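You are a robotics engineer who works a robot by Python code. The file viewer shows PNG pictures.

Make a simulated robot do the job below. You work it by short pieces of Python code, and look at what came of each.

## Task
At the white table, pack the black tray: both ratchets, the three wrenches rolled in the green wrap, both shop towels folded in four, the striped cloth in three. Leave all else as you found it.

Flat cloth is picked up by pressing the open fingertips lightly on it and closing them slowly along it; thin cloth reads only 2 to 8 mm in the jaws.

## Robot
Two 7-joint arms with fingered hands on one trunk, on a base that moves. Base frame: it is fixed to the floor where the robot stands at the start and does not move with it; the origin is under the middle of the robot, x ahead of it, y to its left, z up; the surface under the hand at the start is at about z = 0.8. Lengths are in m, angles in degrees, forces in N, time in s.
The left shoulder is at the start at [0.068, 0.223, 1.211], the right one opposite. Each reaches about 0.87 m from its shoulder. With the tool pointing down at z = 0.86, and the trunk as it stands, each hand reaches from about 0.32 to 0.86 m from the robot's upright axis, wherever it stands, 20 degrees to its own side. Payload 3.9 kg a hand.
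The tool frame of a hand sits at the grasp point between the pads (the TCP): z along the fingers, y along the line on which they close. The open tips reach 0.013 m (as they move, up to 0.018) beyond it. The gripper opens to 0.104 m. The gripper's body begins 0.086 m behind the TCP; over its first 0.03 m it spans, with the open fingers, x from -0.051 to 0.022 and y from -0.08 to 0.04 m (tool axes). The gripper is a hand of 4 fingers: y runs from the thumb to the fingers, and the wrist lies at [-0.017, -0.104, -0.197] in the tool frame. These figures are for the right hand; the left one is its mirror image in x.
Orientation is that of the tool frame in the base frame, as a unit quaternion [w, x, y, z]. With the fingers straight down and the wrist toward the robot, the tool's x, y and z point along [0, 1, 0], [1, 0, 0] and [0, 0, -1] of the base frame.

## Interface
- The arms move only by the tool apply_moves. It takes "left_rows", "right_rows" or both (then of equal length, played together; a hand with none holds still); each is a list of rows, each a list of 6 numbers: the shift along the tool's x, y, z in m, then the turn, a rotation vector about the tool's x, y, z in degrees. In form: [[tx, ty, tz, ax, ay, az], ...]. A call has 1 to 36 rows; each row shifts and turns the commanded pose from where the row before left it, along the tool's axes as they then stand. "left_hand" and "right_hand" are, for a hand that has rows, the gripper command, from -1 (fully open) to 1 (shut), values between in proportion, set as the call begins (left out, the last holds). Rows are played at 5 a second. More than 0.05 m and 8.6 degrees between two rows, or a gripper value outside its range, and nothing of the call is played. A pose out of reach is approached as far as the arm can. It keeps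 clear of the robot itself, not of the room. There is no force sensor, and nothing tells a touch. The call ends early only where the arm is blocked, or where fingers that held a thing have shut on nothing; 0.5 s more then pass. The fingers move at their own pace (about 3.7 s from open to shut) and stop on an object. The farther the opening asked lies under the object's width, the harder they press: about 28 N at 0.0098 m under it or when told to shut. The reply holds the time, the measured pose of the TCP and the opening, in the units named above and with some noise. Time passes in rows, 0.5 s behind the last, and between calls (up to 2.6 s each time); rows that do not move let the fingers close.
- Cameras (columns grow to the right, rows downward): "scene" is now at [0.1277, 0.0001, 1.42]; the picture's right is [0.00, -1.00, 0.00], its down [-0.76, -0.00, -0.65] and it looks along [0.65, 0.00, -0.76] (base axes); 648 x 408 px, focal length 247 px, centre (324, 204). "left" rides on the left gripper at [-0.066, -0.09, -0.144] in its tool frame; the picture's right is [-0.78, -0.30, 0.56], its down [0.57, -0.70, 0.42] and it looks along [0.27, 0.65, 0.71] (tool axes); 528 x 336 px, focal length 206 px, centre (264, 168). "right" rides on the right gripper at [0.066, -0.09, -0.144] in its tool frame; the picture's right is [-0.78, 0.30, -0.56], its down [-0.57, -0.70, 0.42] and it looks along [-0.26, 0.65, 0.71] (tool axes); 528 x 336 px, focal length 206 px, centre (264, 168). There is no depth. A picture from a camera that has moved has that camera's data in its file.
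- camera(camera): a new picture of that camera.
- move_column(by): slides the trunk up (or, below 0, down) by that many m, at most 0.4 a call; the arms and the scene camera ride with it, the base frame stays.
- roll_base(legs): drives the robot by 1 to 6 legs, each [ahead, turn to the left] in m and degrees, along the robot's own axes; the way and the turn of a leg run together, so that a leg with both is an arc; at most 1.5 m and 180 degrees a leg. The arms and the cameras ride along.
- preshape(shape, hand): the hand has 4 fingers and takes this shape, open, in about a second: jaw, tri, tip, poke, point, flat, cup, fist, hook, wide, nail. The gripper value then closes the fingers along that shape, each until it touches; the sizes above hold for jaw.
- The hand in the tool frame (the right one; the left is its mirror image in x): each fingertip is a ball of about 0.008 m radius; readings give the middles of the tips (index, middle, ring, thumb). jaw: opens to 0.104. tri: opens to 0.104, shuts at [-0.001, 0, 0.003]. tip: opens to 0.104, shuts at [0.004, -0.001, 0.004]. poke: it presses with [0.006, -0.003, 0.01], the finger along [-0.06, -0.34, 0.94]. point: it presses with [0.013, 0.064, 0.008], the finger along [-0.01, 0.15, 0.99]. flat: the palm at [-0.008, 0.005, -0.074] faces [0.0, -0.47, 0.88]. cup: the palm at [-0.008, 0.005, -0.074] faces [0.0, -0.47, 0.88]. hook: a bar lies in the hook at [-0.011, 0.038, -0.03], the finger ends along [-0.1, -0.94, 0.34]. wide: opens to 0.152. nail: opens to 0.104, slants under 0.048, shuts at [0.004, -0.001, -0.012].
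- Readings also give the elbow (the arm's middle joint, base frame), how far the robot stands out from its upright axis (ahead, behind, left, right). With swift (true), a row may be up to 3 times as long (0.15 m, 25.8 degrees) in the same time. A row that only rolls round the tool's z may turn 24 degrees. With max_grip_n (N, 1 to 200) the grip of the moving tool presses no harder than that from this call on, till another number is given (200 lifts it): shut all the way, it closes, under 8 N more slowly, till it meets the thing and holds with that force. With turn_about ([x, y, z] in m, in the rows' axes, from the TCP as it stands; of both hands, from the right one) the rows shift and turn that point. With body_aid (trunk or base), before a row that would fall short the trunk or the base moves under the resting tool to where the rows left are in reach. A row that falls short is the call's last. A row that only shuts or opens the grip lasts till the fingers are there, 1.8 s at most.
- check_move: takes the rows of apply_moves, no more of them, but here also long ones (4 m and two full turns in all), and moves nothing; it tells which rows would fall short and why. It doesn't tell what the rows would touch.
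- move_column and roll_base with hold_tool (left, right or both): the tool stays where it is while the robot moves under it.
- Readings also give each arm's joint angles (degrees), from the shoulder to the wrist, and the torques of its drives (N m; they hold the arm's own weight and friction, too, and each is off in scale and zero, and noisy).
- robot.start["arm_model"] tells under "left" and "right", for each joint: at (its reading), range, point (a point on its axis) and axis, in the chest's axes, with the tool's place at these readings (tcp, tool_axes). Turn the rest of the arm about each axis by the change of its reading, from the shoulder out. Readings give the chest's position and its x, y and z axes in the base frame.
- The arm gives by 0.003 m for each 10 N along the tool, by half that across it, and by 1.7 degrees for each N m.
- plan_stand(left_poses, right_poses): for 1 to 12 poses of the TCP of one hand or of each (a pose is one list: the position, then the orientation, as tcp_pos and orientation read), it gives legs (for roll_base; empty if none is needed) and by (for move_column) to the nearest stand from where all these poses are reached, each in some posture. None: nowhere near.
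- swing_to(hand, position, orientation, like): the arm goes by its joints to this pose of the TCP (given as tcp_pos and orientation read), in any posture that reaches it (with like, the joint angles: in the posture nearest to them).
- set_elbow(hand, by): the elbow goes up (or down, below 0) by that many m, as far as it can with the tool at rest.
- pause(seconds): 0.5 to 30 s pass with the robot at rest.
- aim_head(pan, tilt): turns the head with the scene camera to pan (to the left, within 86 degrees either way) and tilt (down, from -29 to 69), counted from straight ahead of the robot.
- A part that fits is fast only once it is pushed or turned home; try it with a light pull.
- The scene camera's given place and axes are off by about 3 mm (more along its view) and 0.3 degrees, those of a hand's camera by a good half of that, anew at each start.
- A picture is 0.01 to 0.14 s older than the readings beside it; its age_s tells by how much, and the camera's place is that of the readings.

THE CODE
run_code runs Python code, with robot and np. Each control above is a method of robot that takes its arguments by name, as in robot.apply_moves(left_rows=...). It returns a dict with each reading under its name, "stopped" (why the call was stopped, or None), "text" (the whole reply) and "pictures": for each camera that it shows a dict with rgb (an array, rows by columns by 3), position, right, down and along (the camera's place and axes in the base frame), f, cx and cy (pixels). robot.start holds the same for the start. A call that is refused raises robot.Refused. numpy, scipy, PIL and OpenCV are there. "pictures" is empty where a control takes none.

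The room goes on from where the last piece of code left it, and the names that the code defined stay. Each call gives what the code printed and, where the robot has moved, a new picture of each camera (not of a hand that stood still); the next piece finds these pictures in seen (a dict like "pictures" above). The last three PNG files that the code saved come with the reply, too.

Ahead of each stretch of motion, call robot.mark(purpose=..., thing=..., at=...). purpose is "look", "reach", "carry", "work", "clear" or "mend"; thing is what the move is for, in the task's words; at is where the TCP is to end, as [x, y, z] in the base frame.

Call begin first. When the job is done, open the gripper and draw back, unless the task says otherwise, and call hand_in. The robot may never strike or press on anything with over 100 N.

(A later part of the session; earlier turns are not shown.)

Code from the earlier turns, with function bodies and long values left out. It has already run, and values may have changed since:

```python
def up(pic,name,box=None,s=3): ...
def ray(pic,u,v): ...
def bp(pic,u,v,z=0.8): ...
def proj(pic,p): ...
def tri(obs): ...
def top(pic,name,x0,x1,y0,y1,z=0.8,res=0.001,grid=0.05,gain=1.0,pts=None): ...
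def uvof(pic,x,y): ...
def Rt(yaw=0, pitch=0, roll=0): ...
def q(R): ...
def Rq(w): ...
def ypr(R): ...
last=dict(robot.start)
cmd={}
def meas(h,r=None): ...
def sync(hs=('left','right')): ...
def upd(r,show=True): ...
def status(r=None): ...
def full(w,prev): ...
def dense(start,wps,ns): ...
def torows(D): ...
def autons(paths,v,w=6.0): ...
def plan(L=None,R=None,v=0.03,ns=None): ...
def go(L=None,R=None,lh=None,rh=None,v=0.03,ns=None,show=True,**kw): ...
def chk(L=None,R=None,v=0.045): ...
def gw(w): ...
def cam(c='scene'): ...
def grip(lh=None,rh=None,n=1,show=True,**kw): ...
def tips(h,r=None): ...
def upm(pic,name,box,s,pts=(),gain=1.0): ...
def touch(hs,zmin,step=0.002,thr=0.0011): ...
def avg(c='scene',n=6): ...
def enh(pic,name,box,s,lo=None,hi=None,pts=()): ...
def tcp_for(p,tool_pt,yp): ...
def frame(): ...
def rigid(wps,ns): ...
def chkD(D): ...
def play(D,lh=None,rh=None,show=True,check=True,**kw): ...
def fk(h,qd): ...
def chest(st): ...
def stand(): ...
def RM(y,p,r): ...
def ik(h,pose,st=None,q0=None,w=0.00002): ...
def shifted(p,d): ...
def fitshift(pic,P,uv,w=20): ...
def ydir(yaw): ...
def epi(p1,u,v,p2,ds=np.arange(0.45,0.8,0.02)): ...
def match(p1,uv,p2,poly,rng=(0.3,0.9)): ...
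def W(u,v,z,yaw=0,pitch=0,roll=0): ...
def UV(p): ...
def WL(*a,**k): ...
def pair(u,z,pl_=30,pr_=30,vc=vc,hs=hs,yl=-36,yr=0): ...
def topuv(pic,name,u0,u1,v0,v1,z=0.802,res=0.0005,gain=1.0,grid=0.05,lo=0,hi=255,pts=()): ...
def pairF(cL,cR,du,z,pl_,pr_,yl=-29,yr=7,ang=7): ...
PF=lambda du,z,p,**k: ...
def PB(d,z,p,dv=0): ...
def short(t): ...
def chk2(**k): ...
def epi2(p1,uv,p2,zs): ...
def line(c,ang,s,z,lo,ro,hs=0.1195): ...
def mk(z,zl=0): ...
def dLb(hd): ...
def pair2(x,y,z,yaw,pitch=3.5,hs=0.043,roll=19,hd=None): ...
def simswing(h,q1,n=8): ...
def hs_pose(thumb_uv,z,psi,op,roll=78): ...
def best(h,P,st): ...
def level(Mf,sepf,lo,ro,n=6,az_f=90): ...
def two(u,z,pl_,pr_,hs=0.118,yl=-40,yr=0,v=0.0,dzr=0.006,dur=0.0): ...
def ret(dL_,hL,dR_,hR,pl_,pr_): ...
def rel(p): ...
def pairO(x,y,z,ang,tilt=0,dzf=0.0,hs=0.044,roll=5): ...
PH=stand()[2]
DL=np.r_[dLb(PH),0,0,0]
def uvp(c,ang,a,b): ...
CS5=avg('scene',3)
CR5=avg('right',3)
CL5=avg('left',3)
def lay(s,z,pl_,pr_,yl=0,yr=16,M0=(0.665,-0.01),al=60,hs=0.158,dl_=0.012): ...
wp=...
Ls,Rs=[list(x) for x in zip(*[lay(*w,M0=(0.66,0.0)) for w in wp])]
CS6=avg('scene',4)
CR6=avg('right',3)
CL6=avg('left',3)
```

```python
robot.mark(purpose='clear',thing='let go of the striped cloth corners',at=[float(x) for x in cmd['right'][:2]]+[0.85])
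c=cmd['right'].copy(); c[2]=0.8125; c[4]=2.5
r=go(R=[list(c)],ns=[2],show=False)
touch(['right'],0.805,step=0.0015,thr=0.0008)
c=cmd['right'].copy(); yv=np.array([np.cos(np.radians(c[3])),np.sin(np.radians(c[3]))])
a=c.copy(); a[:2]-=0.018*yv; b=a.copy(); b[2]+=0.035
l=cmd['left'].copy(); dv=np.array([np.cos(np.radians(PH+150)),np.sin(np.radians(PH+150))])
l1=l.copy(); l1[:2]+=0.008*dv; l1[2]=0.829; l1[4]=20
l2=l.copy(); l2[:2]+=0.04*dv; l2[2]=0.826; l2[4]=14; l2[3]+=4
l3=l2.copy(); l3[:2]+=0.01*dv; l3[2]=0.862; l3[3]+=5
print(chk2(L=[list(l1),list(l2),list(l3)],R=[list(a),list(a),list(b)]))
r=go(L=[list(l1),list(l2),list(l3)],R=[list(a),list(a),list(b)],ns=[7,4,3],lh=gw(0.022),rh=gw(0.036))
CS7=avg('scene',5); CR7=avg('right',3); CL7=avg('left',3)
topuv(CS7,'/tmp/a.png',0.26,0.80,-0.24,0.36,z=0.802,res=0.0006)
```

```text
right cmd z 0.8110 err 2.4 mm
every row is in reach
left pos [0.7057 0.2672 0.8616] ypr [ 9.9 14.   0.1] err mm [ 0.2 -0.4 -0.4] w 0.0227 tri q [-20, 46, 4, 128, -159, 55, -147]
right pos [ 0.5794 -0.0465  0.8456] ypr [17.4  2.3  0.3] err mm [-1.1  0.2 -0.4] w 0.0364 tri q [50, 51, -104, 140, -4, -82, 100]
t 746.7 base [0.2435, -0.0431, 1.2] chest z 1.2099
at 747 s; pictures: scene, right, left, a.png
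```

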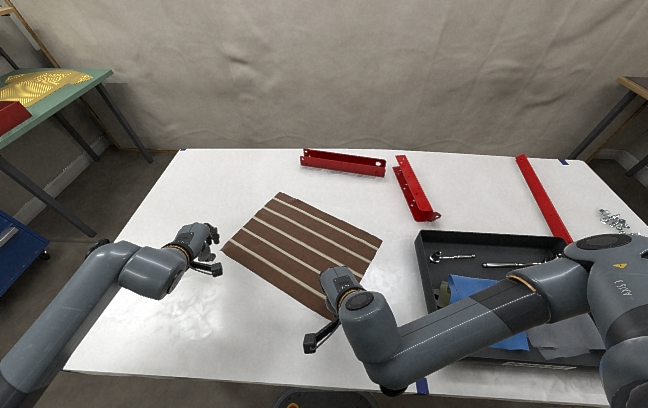

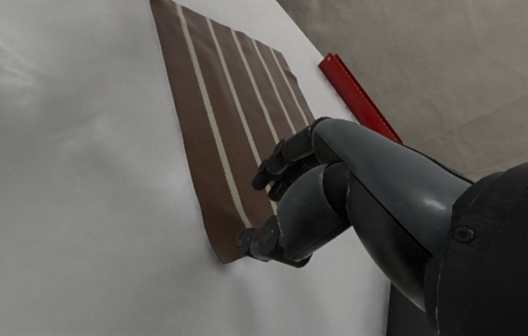

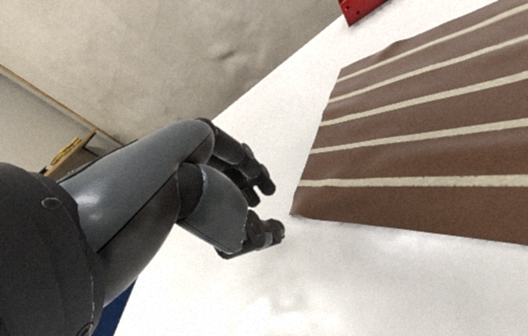

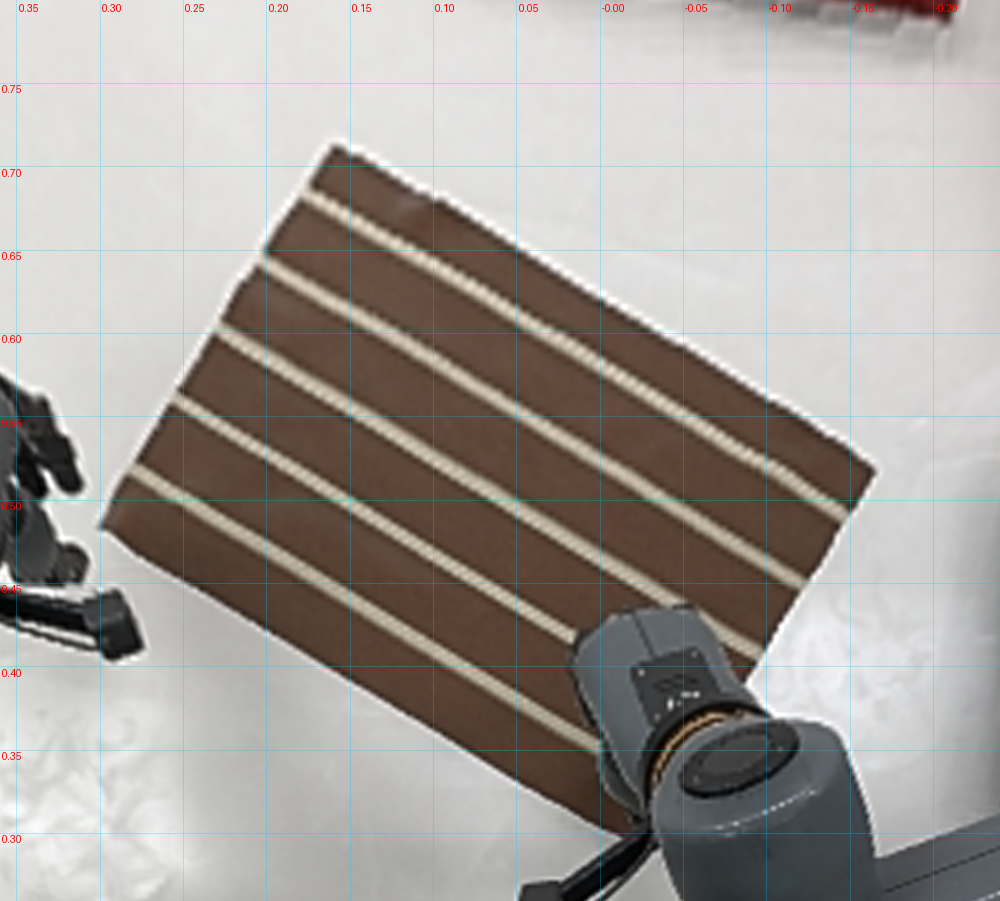

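```python
pl_=(0.445,0.181); pr_=(0.626,0.069)
Lp=[WL(0.455,0.25,0.875,32,7,0),WL(pl_[0],pl_[1],0.845,59,2.5,0),WL(pl_[0],pl_[1],0.816,59,2.5,0)]
Rp=[W(0.48,0.0,0.875,35,2.5,0),W(pr_[0],pr_[1],0.845,59,2.5,0),W(pr_[0],pr_[1],0.815,59,2.5,0)]
print(chk2(L=Lp,R=Rp))
print(ik('left',Lp[-1],q0=[50,50,-85,125,-146,105,-30]))
for hd in (-15,-25,-35):
    s2=[0.2435,-0.043,hd,1.21]
    for x,z in ((0.62,1.07),(0.75,0.93),(0.63,0.84)):
        print(hd,x,z,ik('left',[x+0.01,-0.373,z,-1.5,2.5,0],s2,q0=[70,30,-85,100,-140,80,-60]),ik('right',[x,-0.587,z,-1.5,2.5,0],s2,q0=[50,40,-60,90,50,-50,20]))
top(CS5,'/tmp/a.png',0.42,0.82,-0.70,-0.24,z=0.815,res=0.0005,gain=1.4)
top(CS5,'/tmp/b.png',0.42,0.82,-0.70,-0.24,z=0.857,res=0.0005,gain=1.4)
```

```text
every row is in reach
([59, 55, -80, 111, -140, 100, -49], 0.0, [0.54, 0.37, 1.15])
-15 0.62 1.07 ([101, 5, -67, 74, -124, 102, -83], 0.0, [0.62, -0.03, 1.27]) ([4, 54, 24, 121, 64, -90, 2], 0.0, [0.24, -0.52, 1.05])
-15 0.75 0.93 ([87, 3, -75, 55, -135, 81, -93], 0.0, [0.63, -0.02, 1.19]) ([34, 81, -45, 99, 72, -40, 17], 0.0, [0.29, -0.57, 1.18])
-15 0.63 0.84 ([79, -5, -83, 63, -142, 86, -77], 0.0, [0.6, -0.04, 1.14]) ([19, 96, -57, 110, 51, -14, 38], 0.0, [0.22, -0.57, 1.23])
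-25 0.62 1.07 ([97, 18, -69, 84, -122, 106, -77], 0.0, [0.66, -0.04, 1.27]) ([19, 73, -4, 116, 76, -71, 10], 0.0, [0.18, -0.56, 1.14])
-25 0.75 0.93 ([84, 19, -78, 69, -133, 85, -86], 0.0, [0.67, -0.02, 1.2]) ([45, 62, -47, 90, 67, -49, 11], 0.0, [0.29, -0.55, 1.14])
-25 0.63 0.84 ([78, 8, -84, 74, -140, 90, -70], 0.0, [0.64, -0.05, 1.15]) ([28, 78, -53, 105, 60, -29, 20], 0.0, [0.19, -0.56, 1.16])
-35 0.62 1.07 ([94, 30, -70, 93, -120, 109, -72], 0.0, [0.69, -0.06, 1.27]) ([47, 73, -35, 110, 79, -63, 11], 0.0, [0.16, -0.56, 1.19])
-35 0.75 0.93 ([82, 34, -79, 81, -131, 88, -80], 0.0, [0.71, -0.03, 1.21]) ([56, 45, -52, 78, 66, -51, 5], 0.0, [0.29, -0.53, 1.12])
-35 0.63 0.84 ([76, 21, -85, 84, -138, 93, -64], 0.0, [0.68, -0.07, 1.15]) ([37, 61, -54, 97, 61, -39, 10], 0.0, [0.18, -0.54, 1.11])
at 747 s; pictures: scene, a.png, b.png
```

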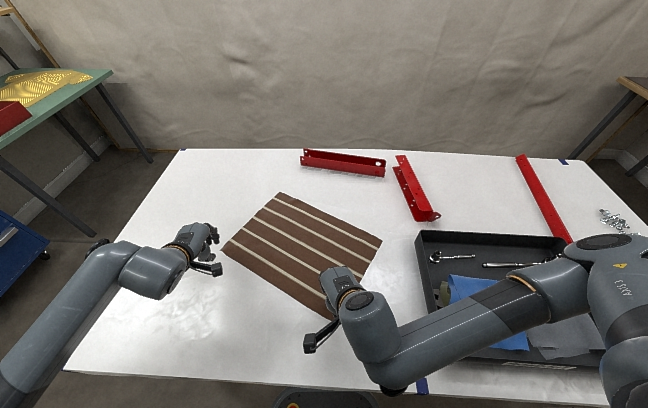

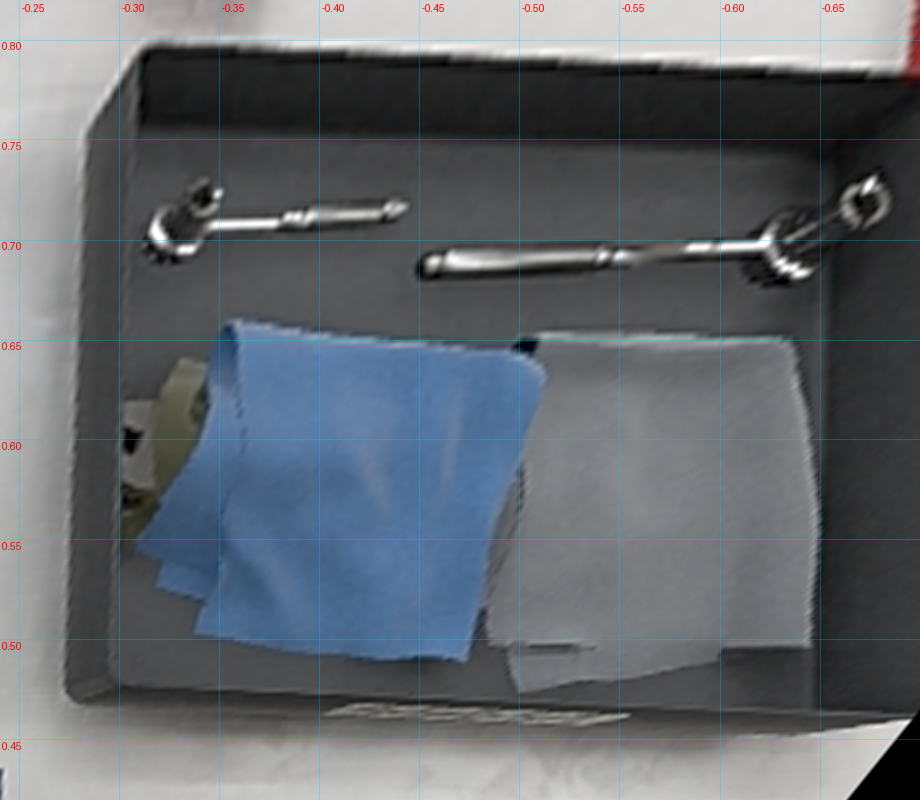

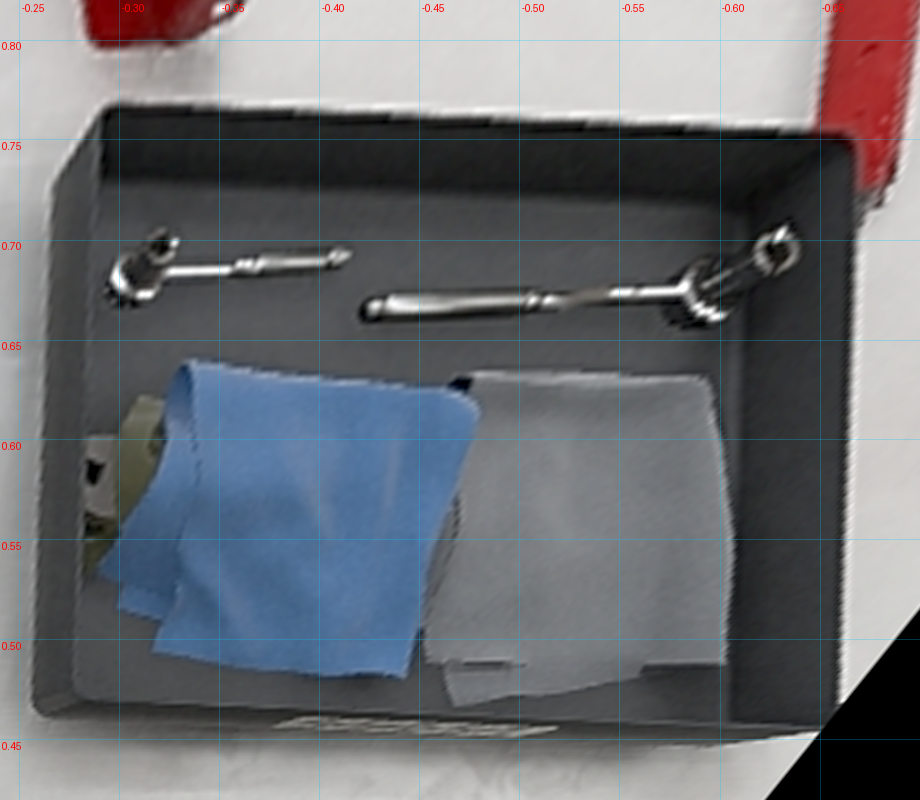

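```python
robot.mark(purpose='reach',thing='striped cloth, its one-third line',at=[float(x) for x in Rp[-1][:3]])
r=go(L=Lp,R=Rp,lh=gw(0.04),rh=gw(0.04),v=0.025)
touch(['left','right'],0.803,thr=0.002)
CS8=avg('scene',4); CR8=avg('right',3); CL8=avg('left',3)
topuv(CS8,'/tmp/a.png',0.26,0.80,-0.24,0.36,z=0.802,res=0.0006)
print(np.round([UV(x-DL[:3]) for x in tips('left')],4)); print(np.round([UV(x) for x in tips('right')],4))
```

```text
left pos [0.6945 0.149  0.8236] ypr [60.3  2.3  0. ] err mm [-0.1 -0.5 -0.4] w 0.0392 tri q [37, 49, -56, 114, -157, 110, -64]
right pos [0.8663 0.039  0.8142] ypr [60.2  2.2  0.1] err mm [-1.6 -0.1 -0.8] w 0.0395 tri q [86, 28, -113, 78, 83, -12, 20]
t 750.2 base [0.2435, -0.0431, 1.3] chest z 1.2098
left cmd z 0.8220 err -0.6 mm
right cmd z 0.8130 err -1.2 mm
left cmd z 0.8200 err -0.6 mm
right cmd z 0.8110 err -0.1 mm
left cmd z 0.8180 err 1.1 mm
right cmd z 0.8090 err 1.7 mm
left cmd z 0.8160 err 3.0 mm
right cmd z 0.8070 err 3.6 mm
[[0.4668 0.1997 0.8079]
 [0.4496 0.2093 0.8085]
 [0.4141 0.1875 0.865 ]
 [0.4307 0.1564 0.8068]]
[[0.6314 0.0988 0.8084]
 [0.6478 0.088  0.8078]
 [0.6456 0.0464 0.864 ]
 [0.6097 0.0439 0.8067]]
at 753 s; pictures: scene, right, left, a.png
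```

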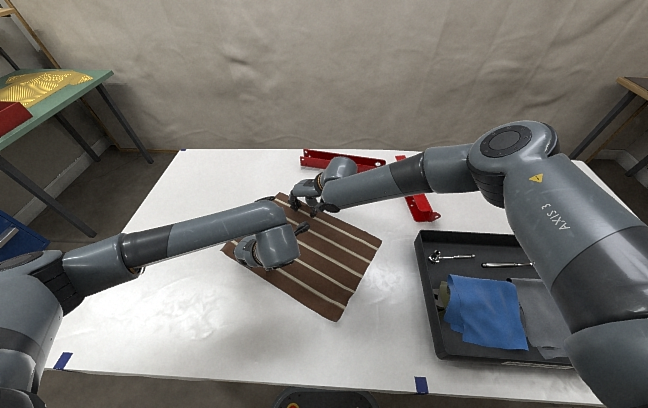

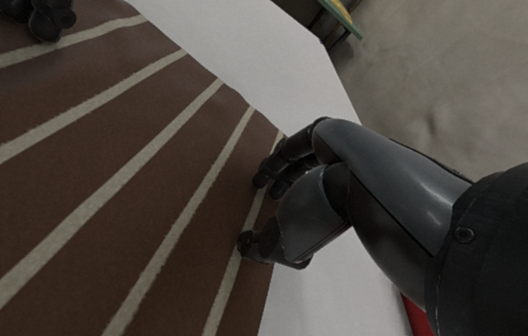

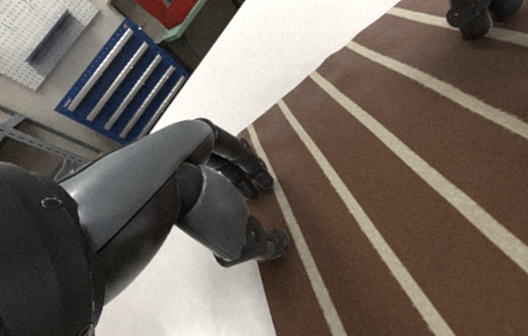

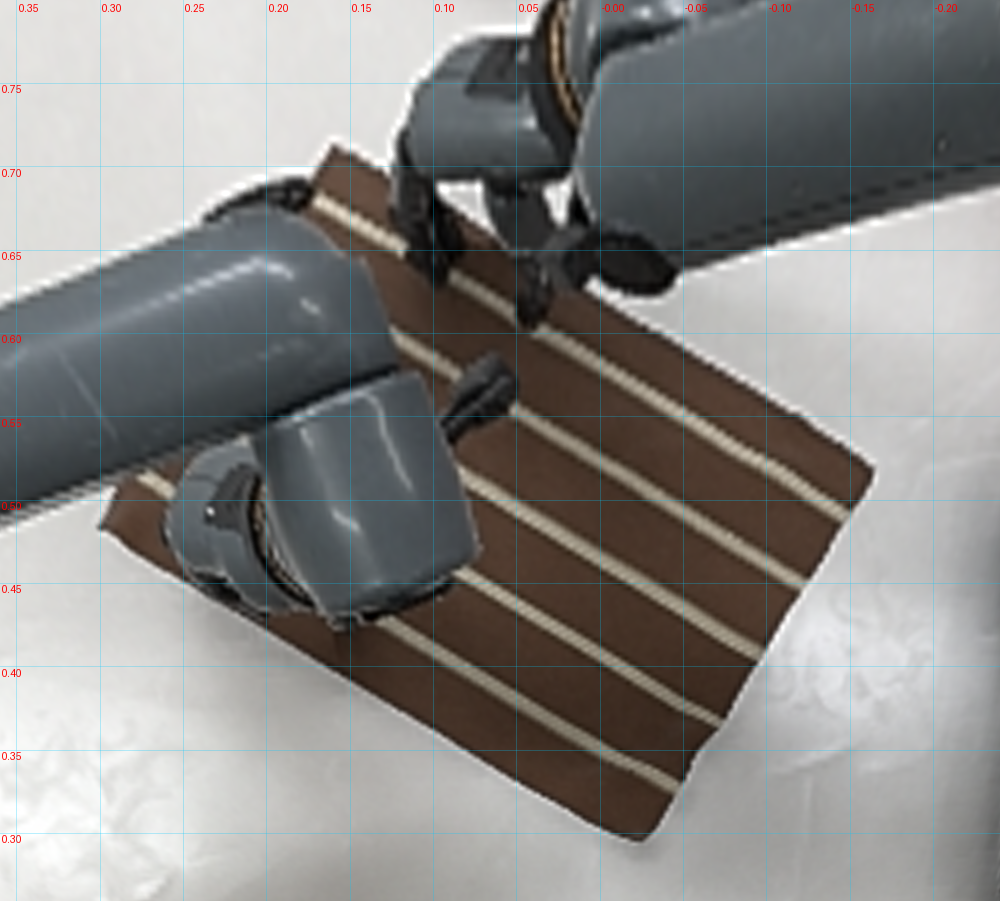

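```python
robot.mark(purpose='work',thing='pinch the one-third line of the striped cloth',at=[float(x) for x in cmd['right'][:3]])
l0=cmd['left'].copy(); r0=cmd['right'].copy(); l0[2]+=0.0006; r0[2]+=0.0012
l1=l0.copy(); r1=r0.copy(); l1[2]+=0.002; r1[2]+=0.002
r=go(L=[list(l0)],R=[list(r0)],ns=[4],lh=gw(0.018),rh=gw(0.018),show=False)
r=go(L=[list(l0),list(l1)],R=[list(r0),list(r1)],ns=[2,2],lh=1.0,rh=1.0,show=False)
for h in ('left','right'):
    ft=np.array(last[h+'_fingertips']); print(h,ft[0,1]-ft[3,1],ft[1,1]-ft[3,1])
robot.mark(purpose='carry',thing='striped cloth, lift by its one-third line',at=[float(x) for x in cmd['right'][:2]]+[0.87])
l1[2]+=0.055; r1[2]+=0.055
r=go(L=[list(l1)],R=[list(r1)],ns=[6])
for h in ('left','right'):
    ft=np.array(last[h+'_fingertips']); print(h,ft[0,1]-ft[3,1],ft[1,1]-ft[3,1])
```

```text
left 0.0129 0.0089
right 0.0091 0.0062
left pos [0.6942 0.1486 0.8732] ypr [60.1  2.2 -0.1] err mm [-0.4 -0.9 -0.4] w 0.0022 tri q [65, 58, -79, 116, -133, 103, -49]
right pos [0.8668 0.0389 0.8642] ypr [60.2  2.5  0.1] err mm [-1.1 -0.2 -1. ] w 0.0 tri q [91, 32, -111, 85, 86, -15, 20]
t 758.5 base [0.2435, -0.0431, 1.3] chest z 1.2107
left 0.013399999999999999 0.0089
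right 0.010700000000000001 0.0074
at 759 s; pictures: scene, right, left
```

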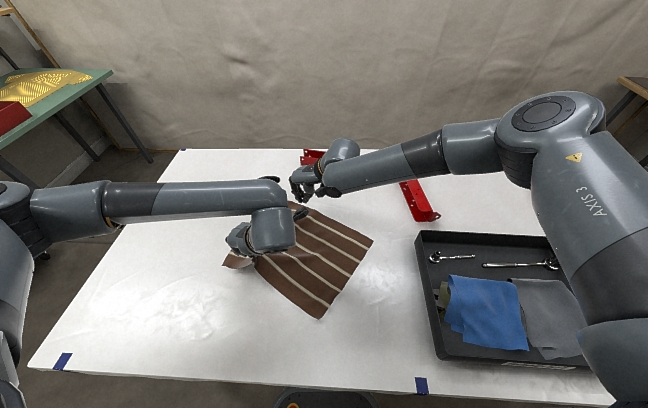

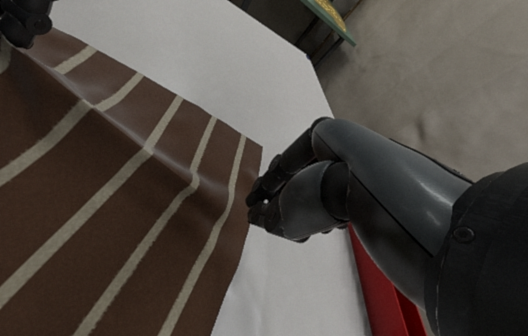

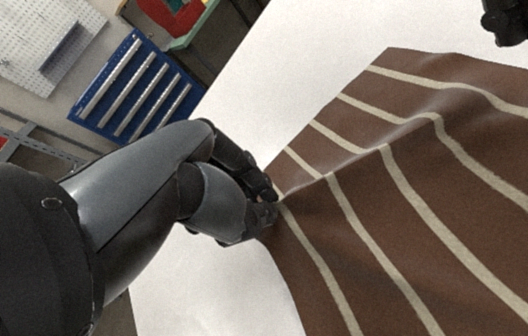

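```python
CS9=avg('scene',4); CR9=avg('right',4); CL9=avg('left',4)
t=tips('right'); g=t.copy(); g[:,2]=0.803
topuv(CR9,'/tmp/a.png',0.42,0.76,-0.16,0.24,z=0.802,res=0.0004,gain=1.8,pts=list(g))
topuv(shifted(CL9,-DL[:3]),'/tmp/b.png',0.42,0.76,-0.16,0.24,z=0.802,res=0.0004,gain=1.2)
topuv(CS9,'/tmp/c.png',0.26,0.80,-0.24,0.36,z=0.802,res=0.0006)
```

```text
at 760 s; pictures: a.png, b.png, c.png
```

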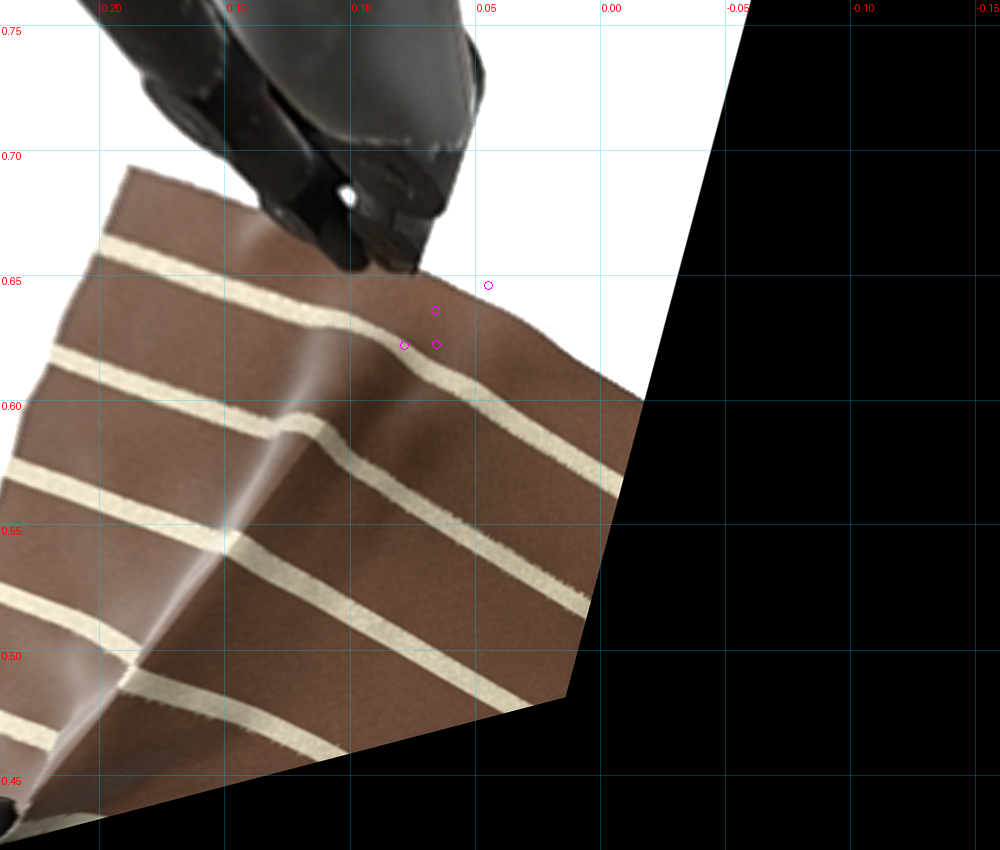

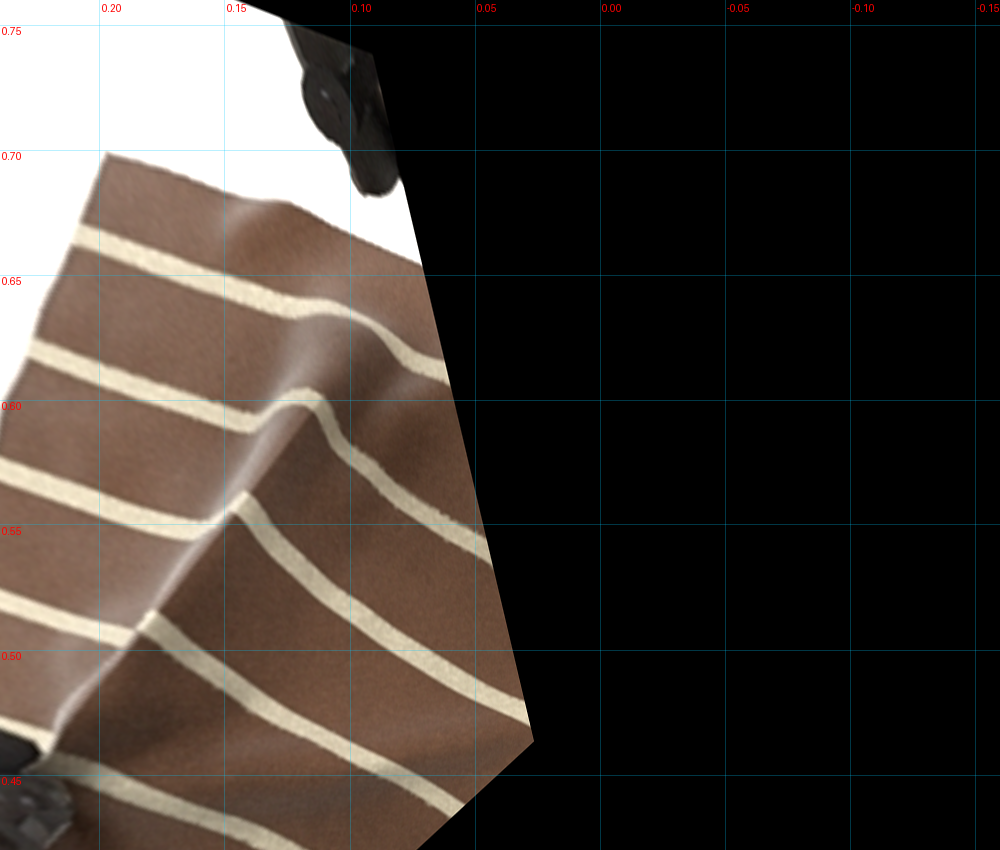

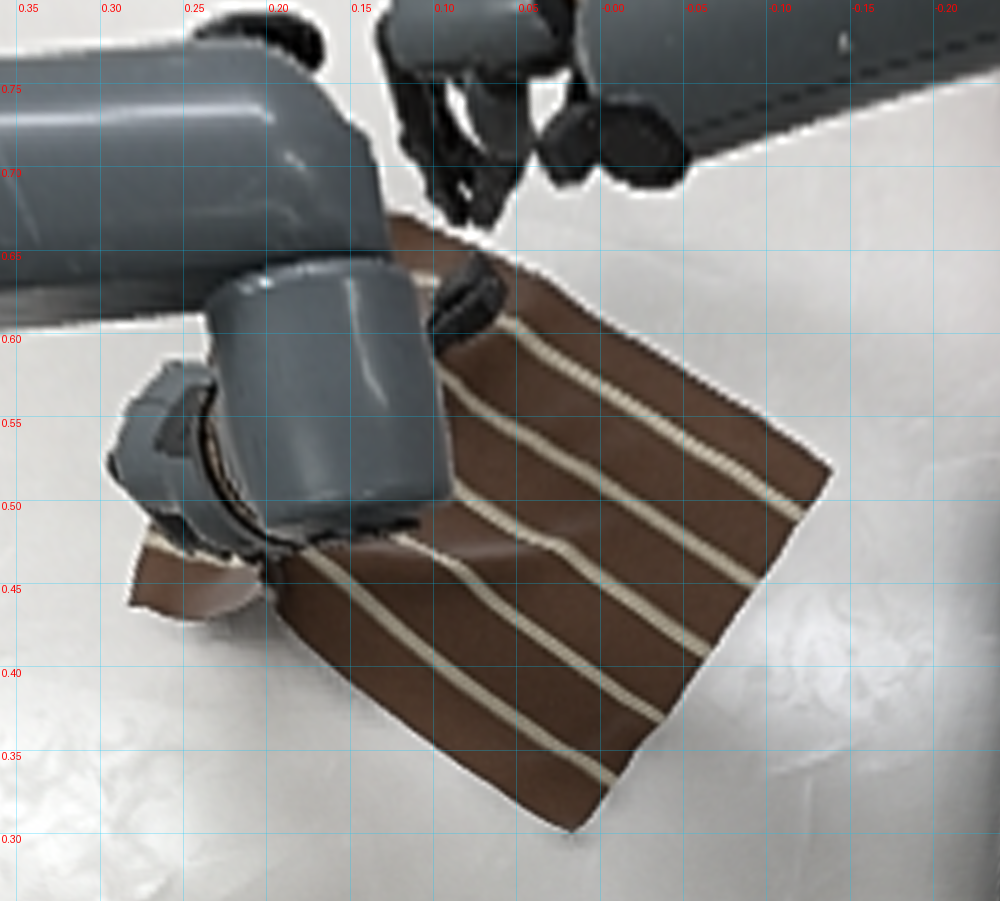

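```python
robot.mark(purpose='mend',thing='pinch the striped cloth again with the right hand',at=[float(x) for x in W(0.621,0.085,0.81)[:3]])
r=go(R=[W(0.621,0.085,0.85,62,0.8,0),W(0.621,0.085,0.815,62,0.8,0)],ns=[7,4],rh=gw(0.046),show=False)
touch(['right'],0.803,thr=0.0022)
print(np.round([UV(x) for x in tips('right')],4))
r0=cmd['right'].copy()
r=go(R=[list(r0)],ns=[4],rh=gw(0.02),show=False)
ft=np.array(last['right_fingertips']); print(ft)
CR9=avg('right',4); upm(CR9,'/tmp/a.png',(170,130,330,290),6,gain=2.0)
```

```text
right cmd z 0.8130 err -1.2 mm
right cmd z 0.8110 err -0.8 mm
right cmd z 0.8090 err 1.1 mm
right cmd z 0.8070 err 3.5 mm
[[0.6261 0.1167 0.8065]
 [0.6446 0.1079 0.8067]
 [0.6431 0.0646 0.8644]
 [0.6046 0.0569 0.8068]]
[[ 0.0071  0.0082  0.0036]
 [-0.0116  0.0104  0.0031]
 [-0.0304 -0.0059 -0.0607]
 [ 0.0004 -0.0118  0.001 ]]
at 766 s; pictures: scene, right, a.png
```

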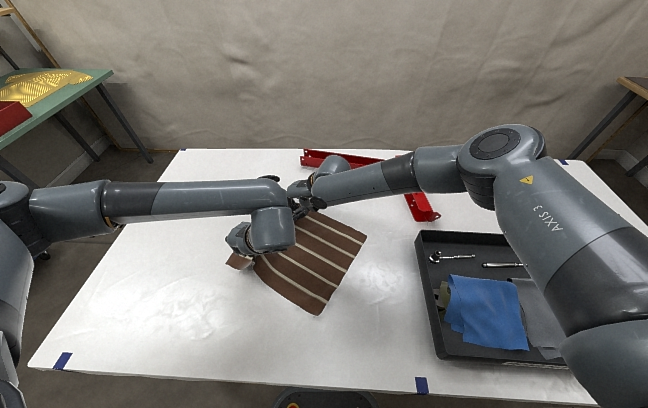

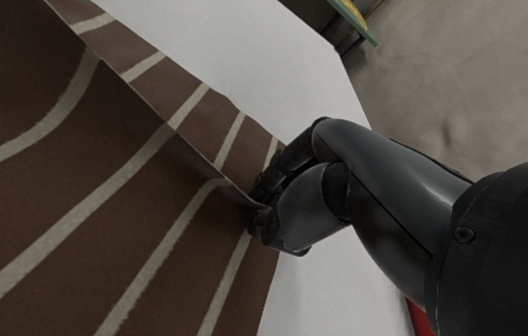

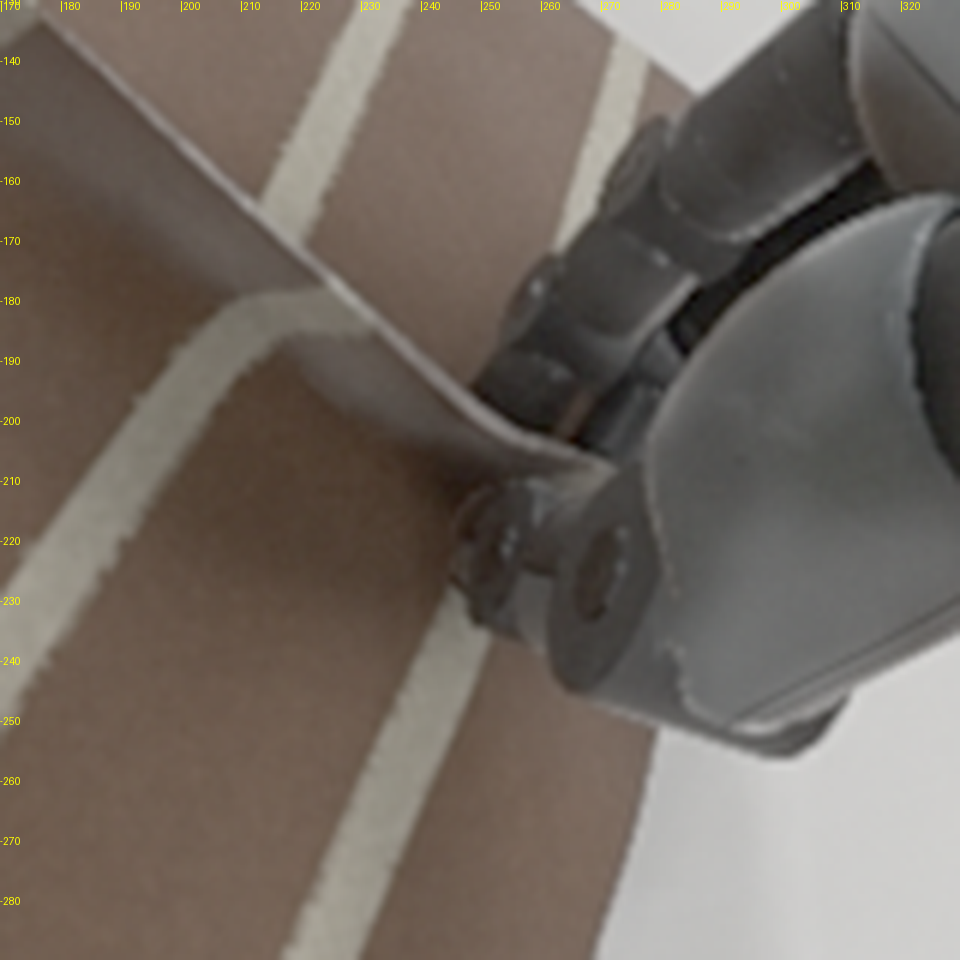

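```python
r1=r0.copy(); r1[2]+=0.003
r=go(R=[list(r0),list(r1)],ns=[2,2],rh=1.0,show=False)
ft=np.array(last['right_fingertips']); print(ft[0,1]-ft[3,1])
Lp=[WL(0.445,0.181,0.875,59,2.5,0),WL(0.45,0.15,1.0,55,2.5,0),WL(0.47,0.12,1.10,48,2.5,0)]
def mate(Pl,ang,z,sep=0.21):
    a=UV(np.array(Pl[:3])-DL[:3]); return W(a[0]+sep*np.cos(np.radians(ang-90)),a[1]+sep*np.sin(np.radians(ang-90)),z,ang,2,0)
Rp=[mate(Lp[0],59,0.872),mate(Lp[1],55,1.0),mate(Lp[2],48,1.10)]
print(chk2(L=Lp,R=Rp))
robot.mark(purpose='carry',thing='striped cloth, lift by its one-third line',at=[float(x) for x in Rp[-1][:3]])
r=go(L=Lp,R=Rp,v=0.016)
for h in ('left','right'):
    ft=np.array(last[h+'_fingertips']); print(h,ft[0,1]-ft[3,1],last[h+'_elbow'])
```

```text
0.012799999999999999
every row is in reach
left pos [0.7218 0.0886 1.1073] ypr [49.1  2.1  0. ] err mm [ 1.  -0.4 -0.7] w 0.0022 tri q [106, 62, -83, 114, -102, 104, -64]
right pos [ 0.8695 -0.0499  1.099 ] ypr [49.5  1.9  0.1] err mm [-0.4  0.5 -1. ] w 0.0 tri q [111, 60, -102, 103, 104, -36, 16]
t 772.6 base [0.2435, -0.0431, 1.2] chest z 1.2101
left 0.013399999999999999 [0.54, 0.3399, 1.3509]
right 0.012799999999999999 [0.565, -0.3887, 1.362]
at 773 s; pictures: scene, right, left
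```

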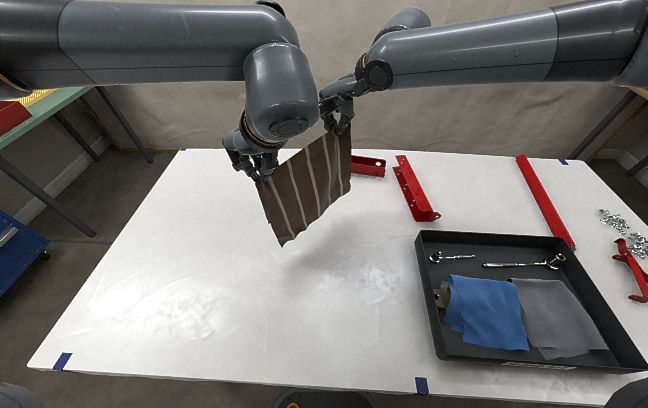

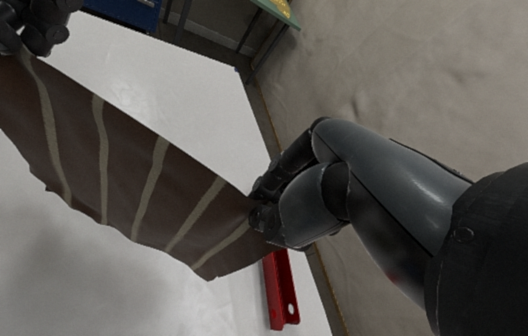

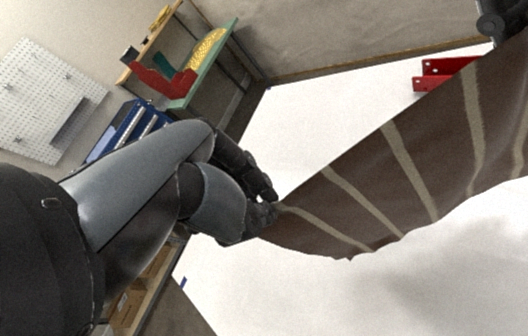

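```python
DS=avg('scene',3); DR=avg('right',3); DLc=shifted(avg('left',3),-DL[:3])
for n,obs in [('left end',[(DS,282,247),(DR,47,191),(DLc,350,260)]),('right end',[(DS,350,192),(DR,208,282)])]:
    p_,e_=tri(obs); print(n,np.round(UV(p_),3),e_)
print(UV(meas('left')[:3]-DL[:3]),UV(meas('right')))
def pairS(x,y,z,yaw,pitch=2.5,hs=0.105,dzl=0.0):
    e=np.array([-np.sin(np.radians(yaw)),np.cos(np.radians(yaw)),0]); c=np.array([x,y,z])
    return list(c+hs*e+dLb(stand()[2])+[0,0,dzl])+[yaw,pitch,0], list(c-hs*e)+[yaw,pitch,0]
wp=[(0.795,-0.08,1.135,40),(0.775,-0.25,1.14,24)]
Ls,Rs=[list(x) for x in zip(*[pairS(*w) for w in wp])]
print(chk2(L=Ls,R=Rs))
robot.mark(purpose='carry',thing='striped cloth to the tray',at=[0.632,-0.58,1.09])
r=go(L=Ls,R=Rs,v=0.02,show=False)
r=robot.roll_base(legs=[[0,-25]]); upd(r,False); sync(); status(r); print(r['stopped'])
```

```text
left end [0.466 0.116 0.85 ] [array([0.4, 0.3]), array([-1.1, -1. ]), array([ 0.5, -0.9])]
right end [ 0.662 -0.075  0.857] [array([0.2, 0. ]), array([-0. , -0.4])]
[0.471  0.1196 1.0993] [ 0.6257 -0.02    1.099 ]
every row is in reach
left pos [ 0.6463 -0.3538  1.148 ] ypr [-1.3  2.1 -0.1] err mm [0. 0. 0.] w 0.0011 tri q [117, 26, -81, 82, -100, 97, -80]
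right pos [ 0.6323 -0.5606  1.1393] ypr [-1.1  2.4  0. ] err mm [0. 0. 0.] w 0.0 tri q [113, 105, -105, 119, 101, -48, 13]
t 790.7 base [0.2424, -0.0412, -23.7] chest z 1.2093
None
at 791 s; pictures: scene, right, left
```

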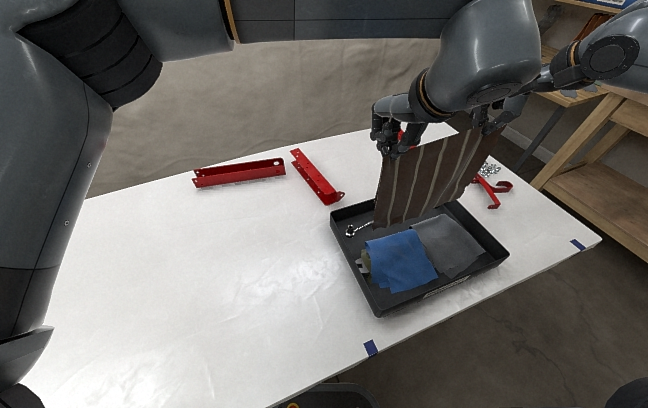

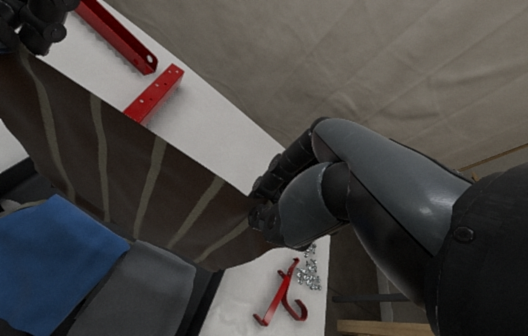

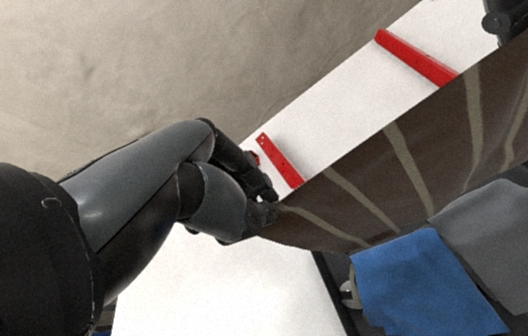

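```python
O=np.array(stand()[:2]); PH=stand()[2]; DL=np.r_[dLb(PH),0,0,0]
DS=avg('scene',5); DR=avg('right',4); DL0=avg('left',4); DLc=shifted(DL0,-DL[:3])
upm(DS,'/tmp/a.png',(320,110,520,320),5,gain=1.6)
upm(DR,'/tmp/b.png',(0,130,300,336),3.4,gain=2.3)
upm(DLc,'/tmp/c.png',(250,130,528,336),3.7,gain=1.6)
```

```text
at 794 s; pictures: a.png, b.png, c.png
```

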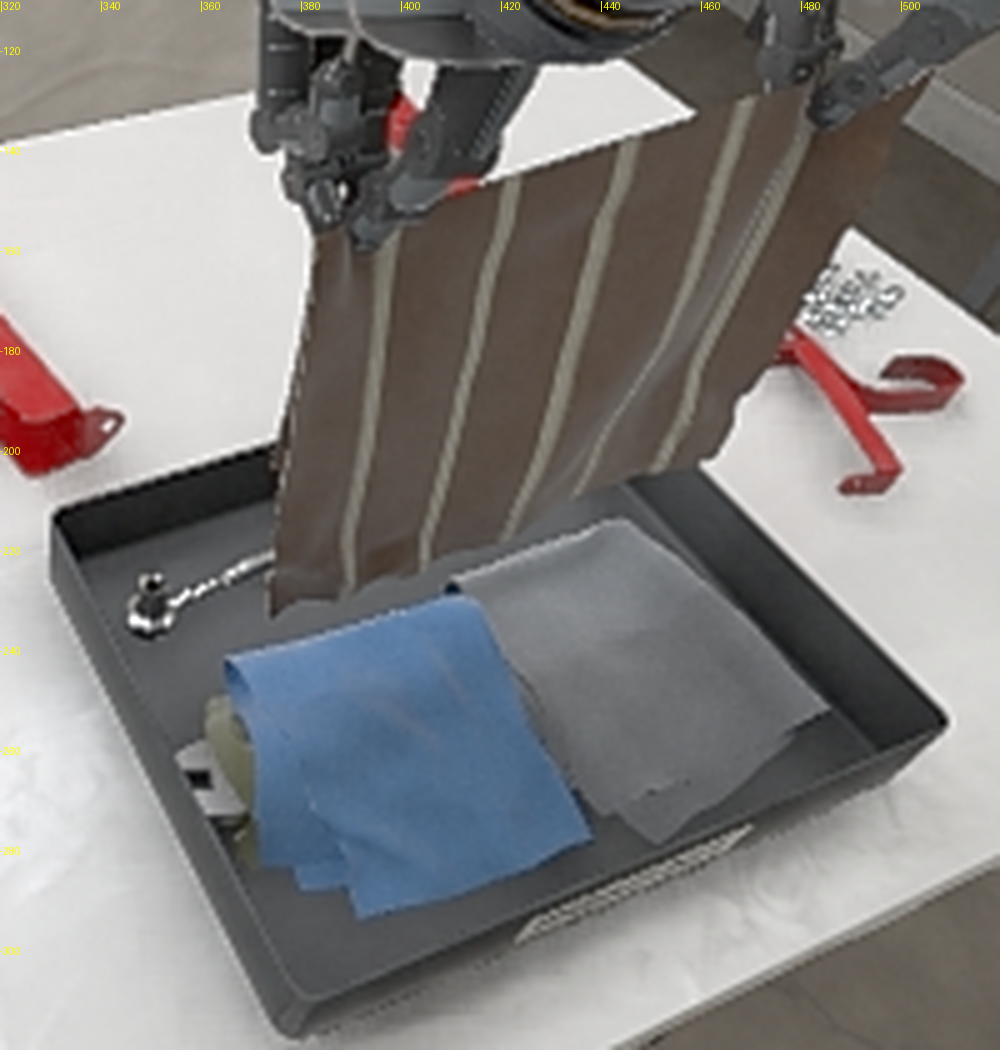

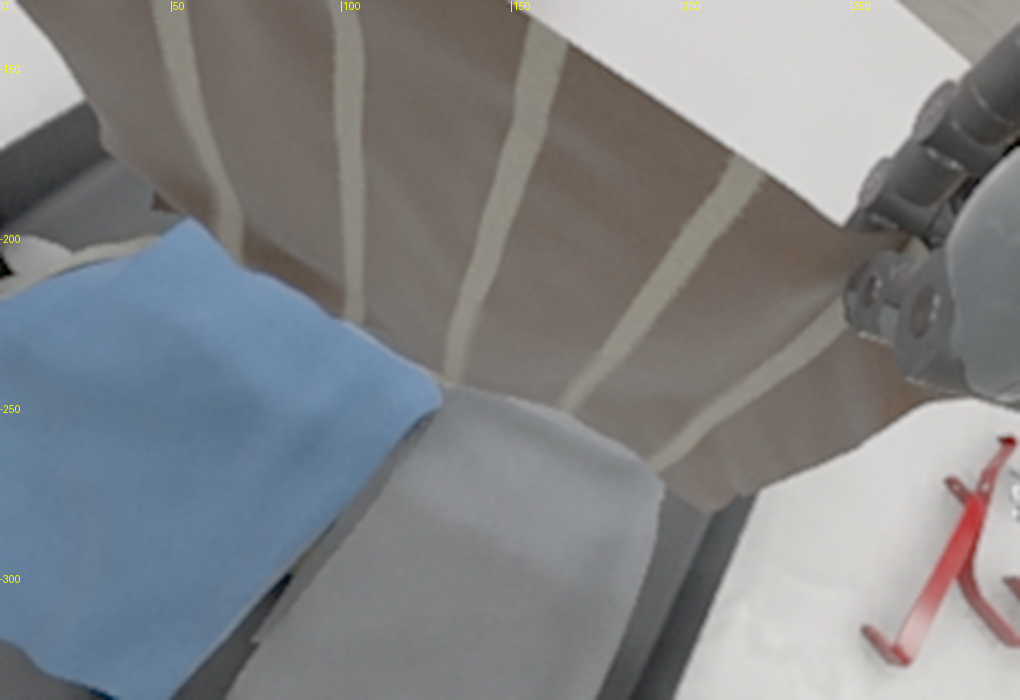

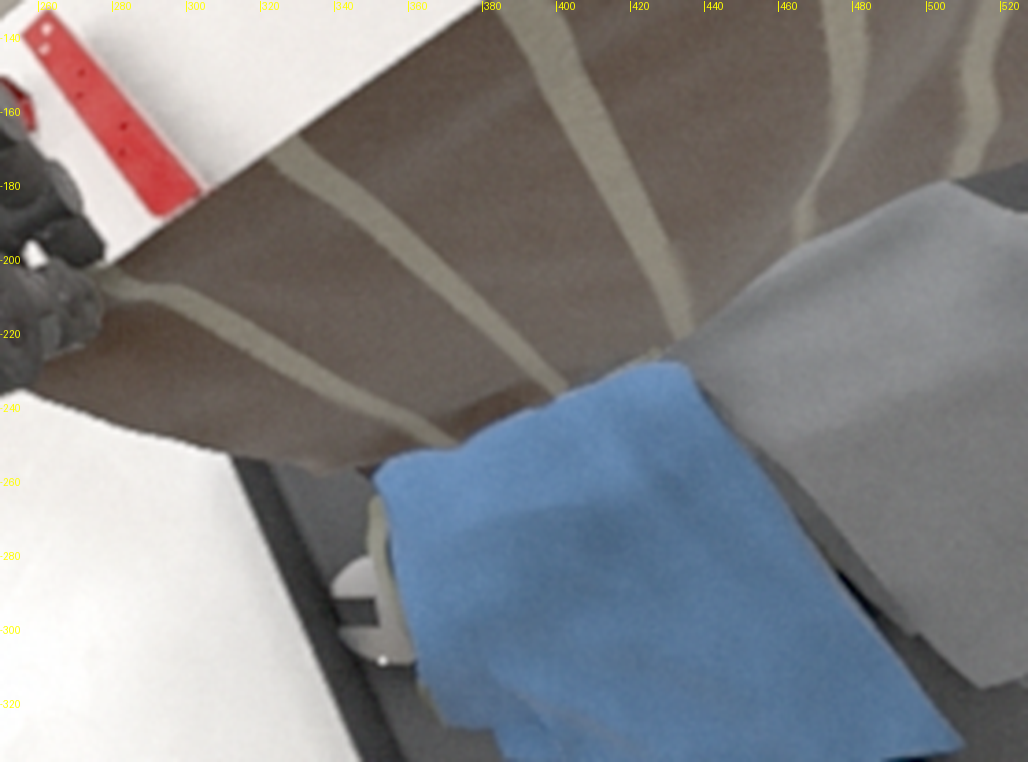

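```python
status()
```

```text
left pos [ 0.6463 -0.3538  1.148 ] ypr [-1.3  2.1 -0.1] err mm [0. 0. 0.] w 0.0011 tri q [117, 26, -81, 82, -100, 97, -80]
right pos [ 0.6323 -0.5606  1.1393] ypr [-1.1  2.4  0. ] err mm [0. 0. 0.] w 0.0 tri q [113, 105, -105, 119, 101, -48, 13]
t 790.7 base [0.2424, -0.0412, -23.7] chest z 1.2093
at 794 s; pictures: none, as the robot has not moved
```

```python
S=avg('scene',5); Rr=avg('right',5); Lf=avg('left',5)
Lc=shifted(Lf,-DL[:3])
upm(S,'a.png',(280,60,600,330),3.5)
upm(Rr,'b.png',(0,0,528,336),2)
upm(Lc,'c.png',(0,0,528,336),2)
print(DL, dLb(stand()[2]))
print(tri([(S,374.5,233),(Rr,45,191),(Lc,348,256)]))
print(tri([(S,374.5,233),(Rr,45,191)]))
print(tri([(S,459,203),(Rr,209,280)]))
```

```text
[ 0.01   -0.0022  0.008   0.      0.      0.    ] [ 0.01   -0.0022  0.008 ]
(array([ 0.6334, -0.3515,  0.8933]), [array([-0.1,  0. ]), array([ 0.5, -0.9]), array([0.7, 0.6])])
(array([ 0.6327, -0.3517,  0.8933]), [array([0.2, 0.2]), array([ 0.2, -0.5])])
(array([ 0.623 , -0.6245,  0.892 ]), [array([0.9, 0.5]), array([ 0.1, -1.7])])
at 794 s; pictures: a.png, b.png, c.png
```

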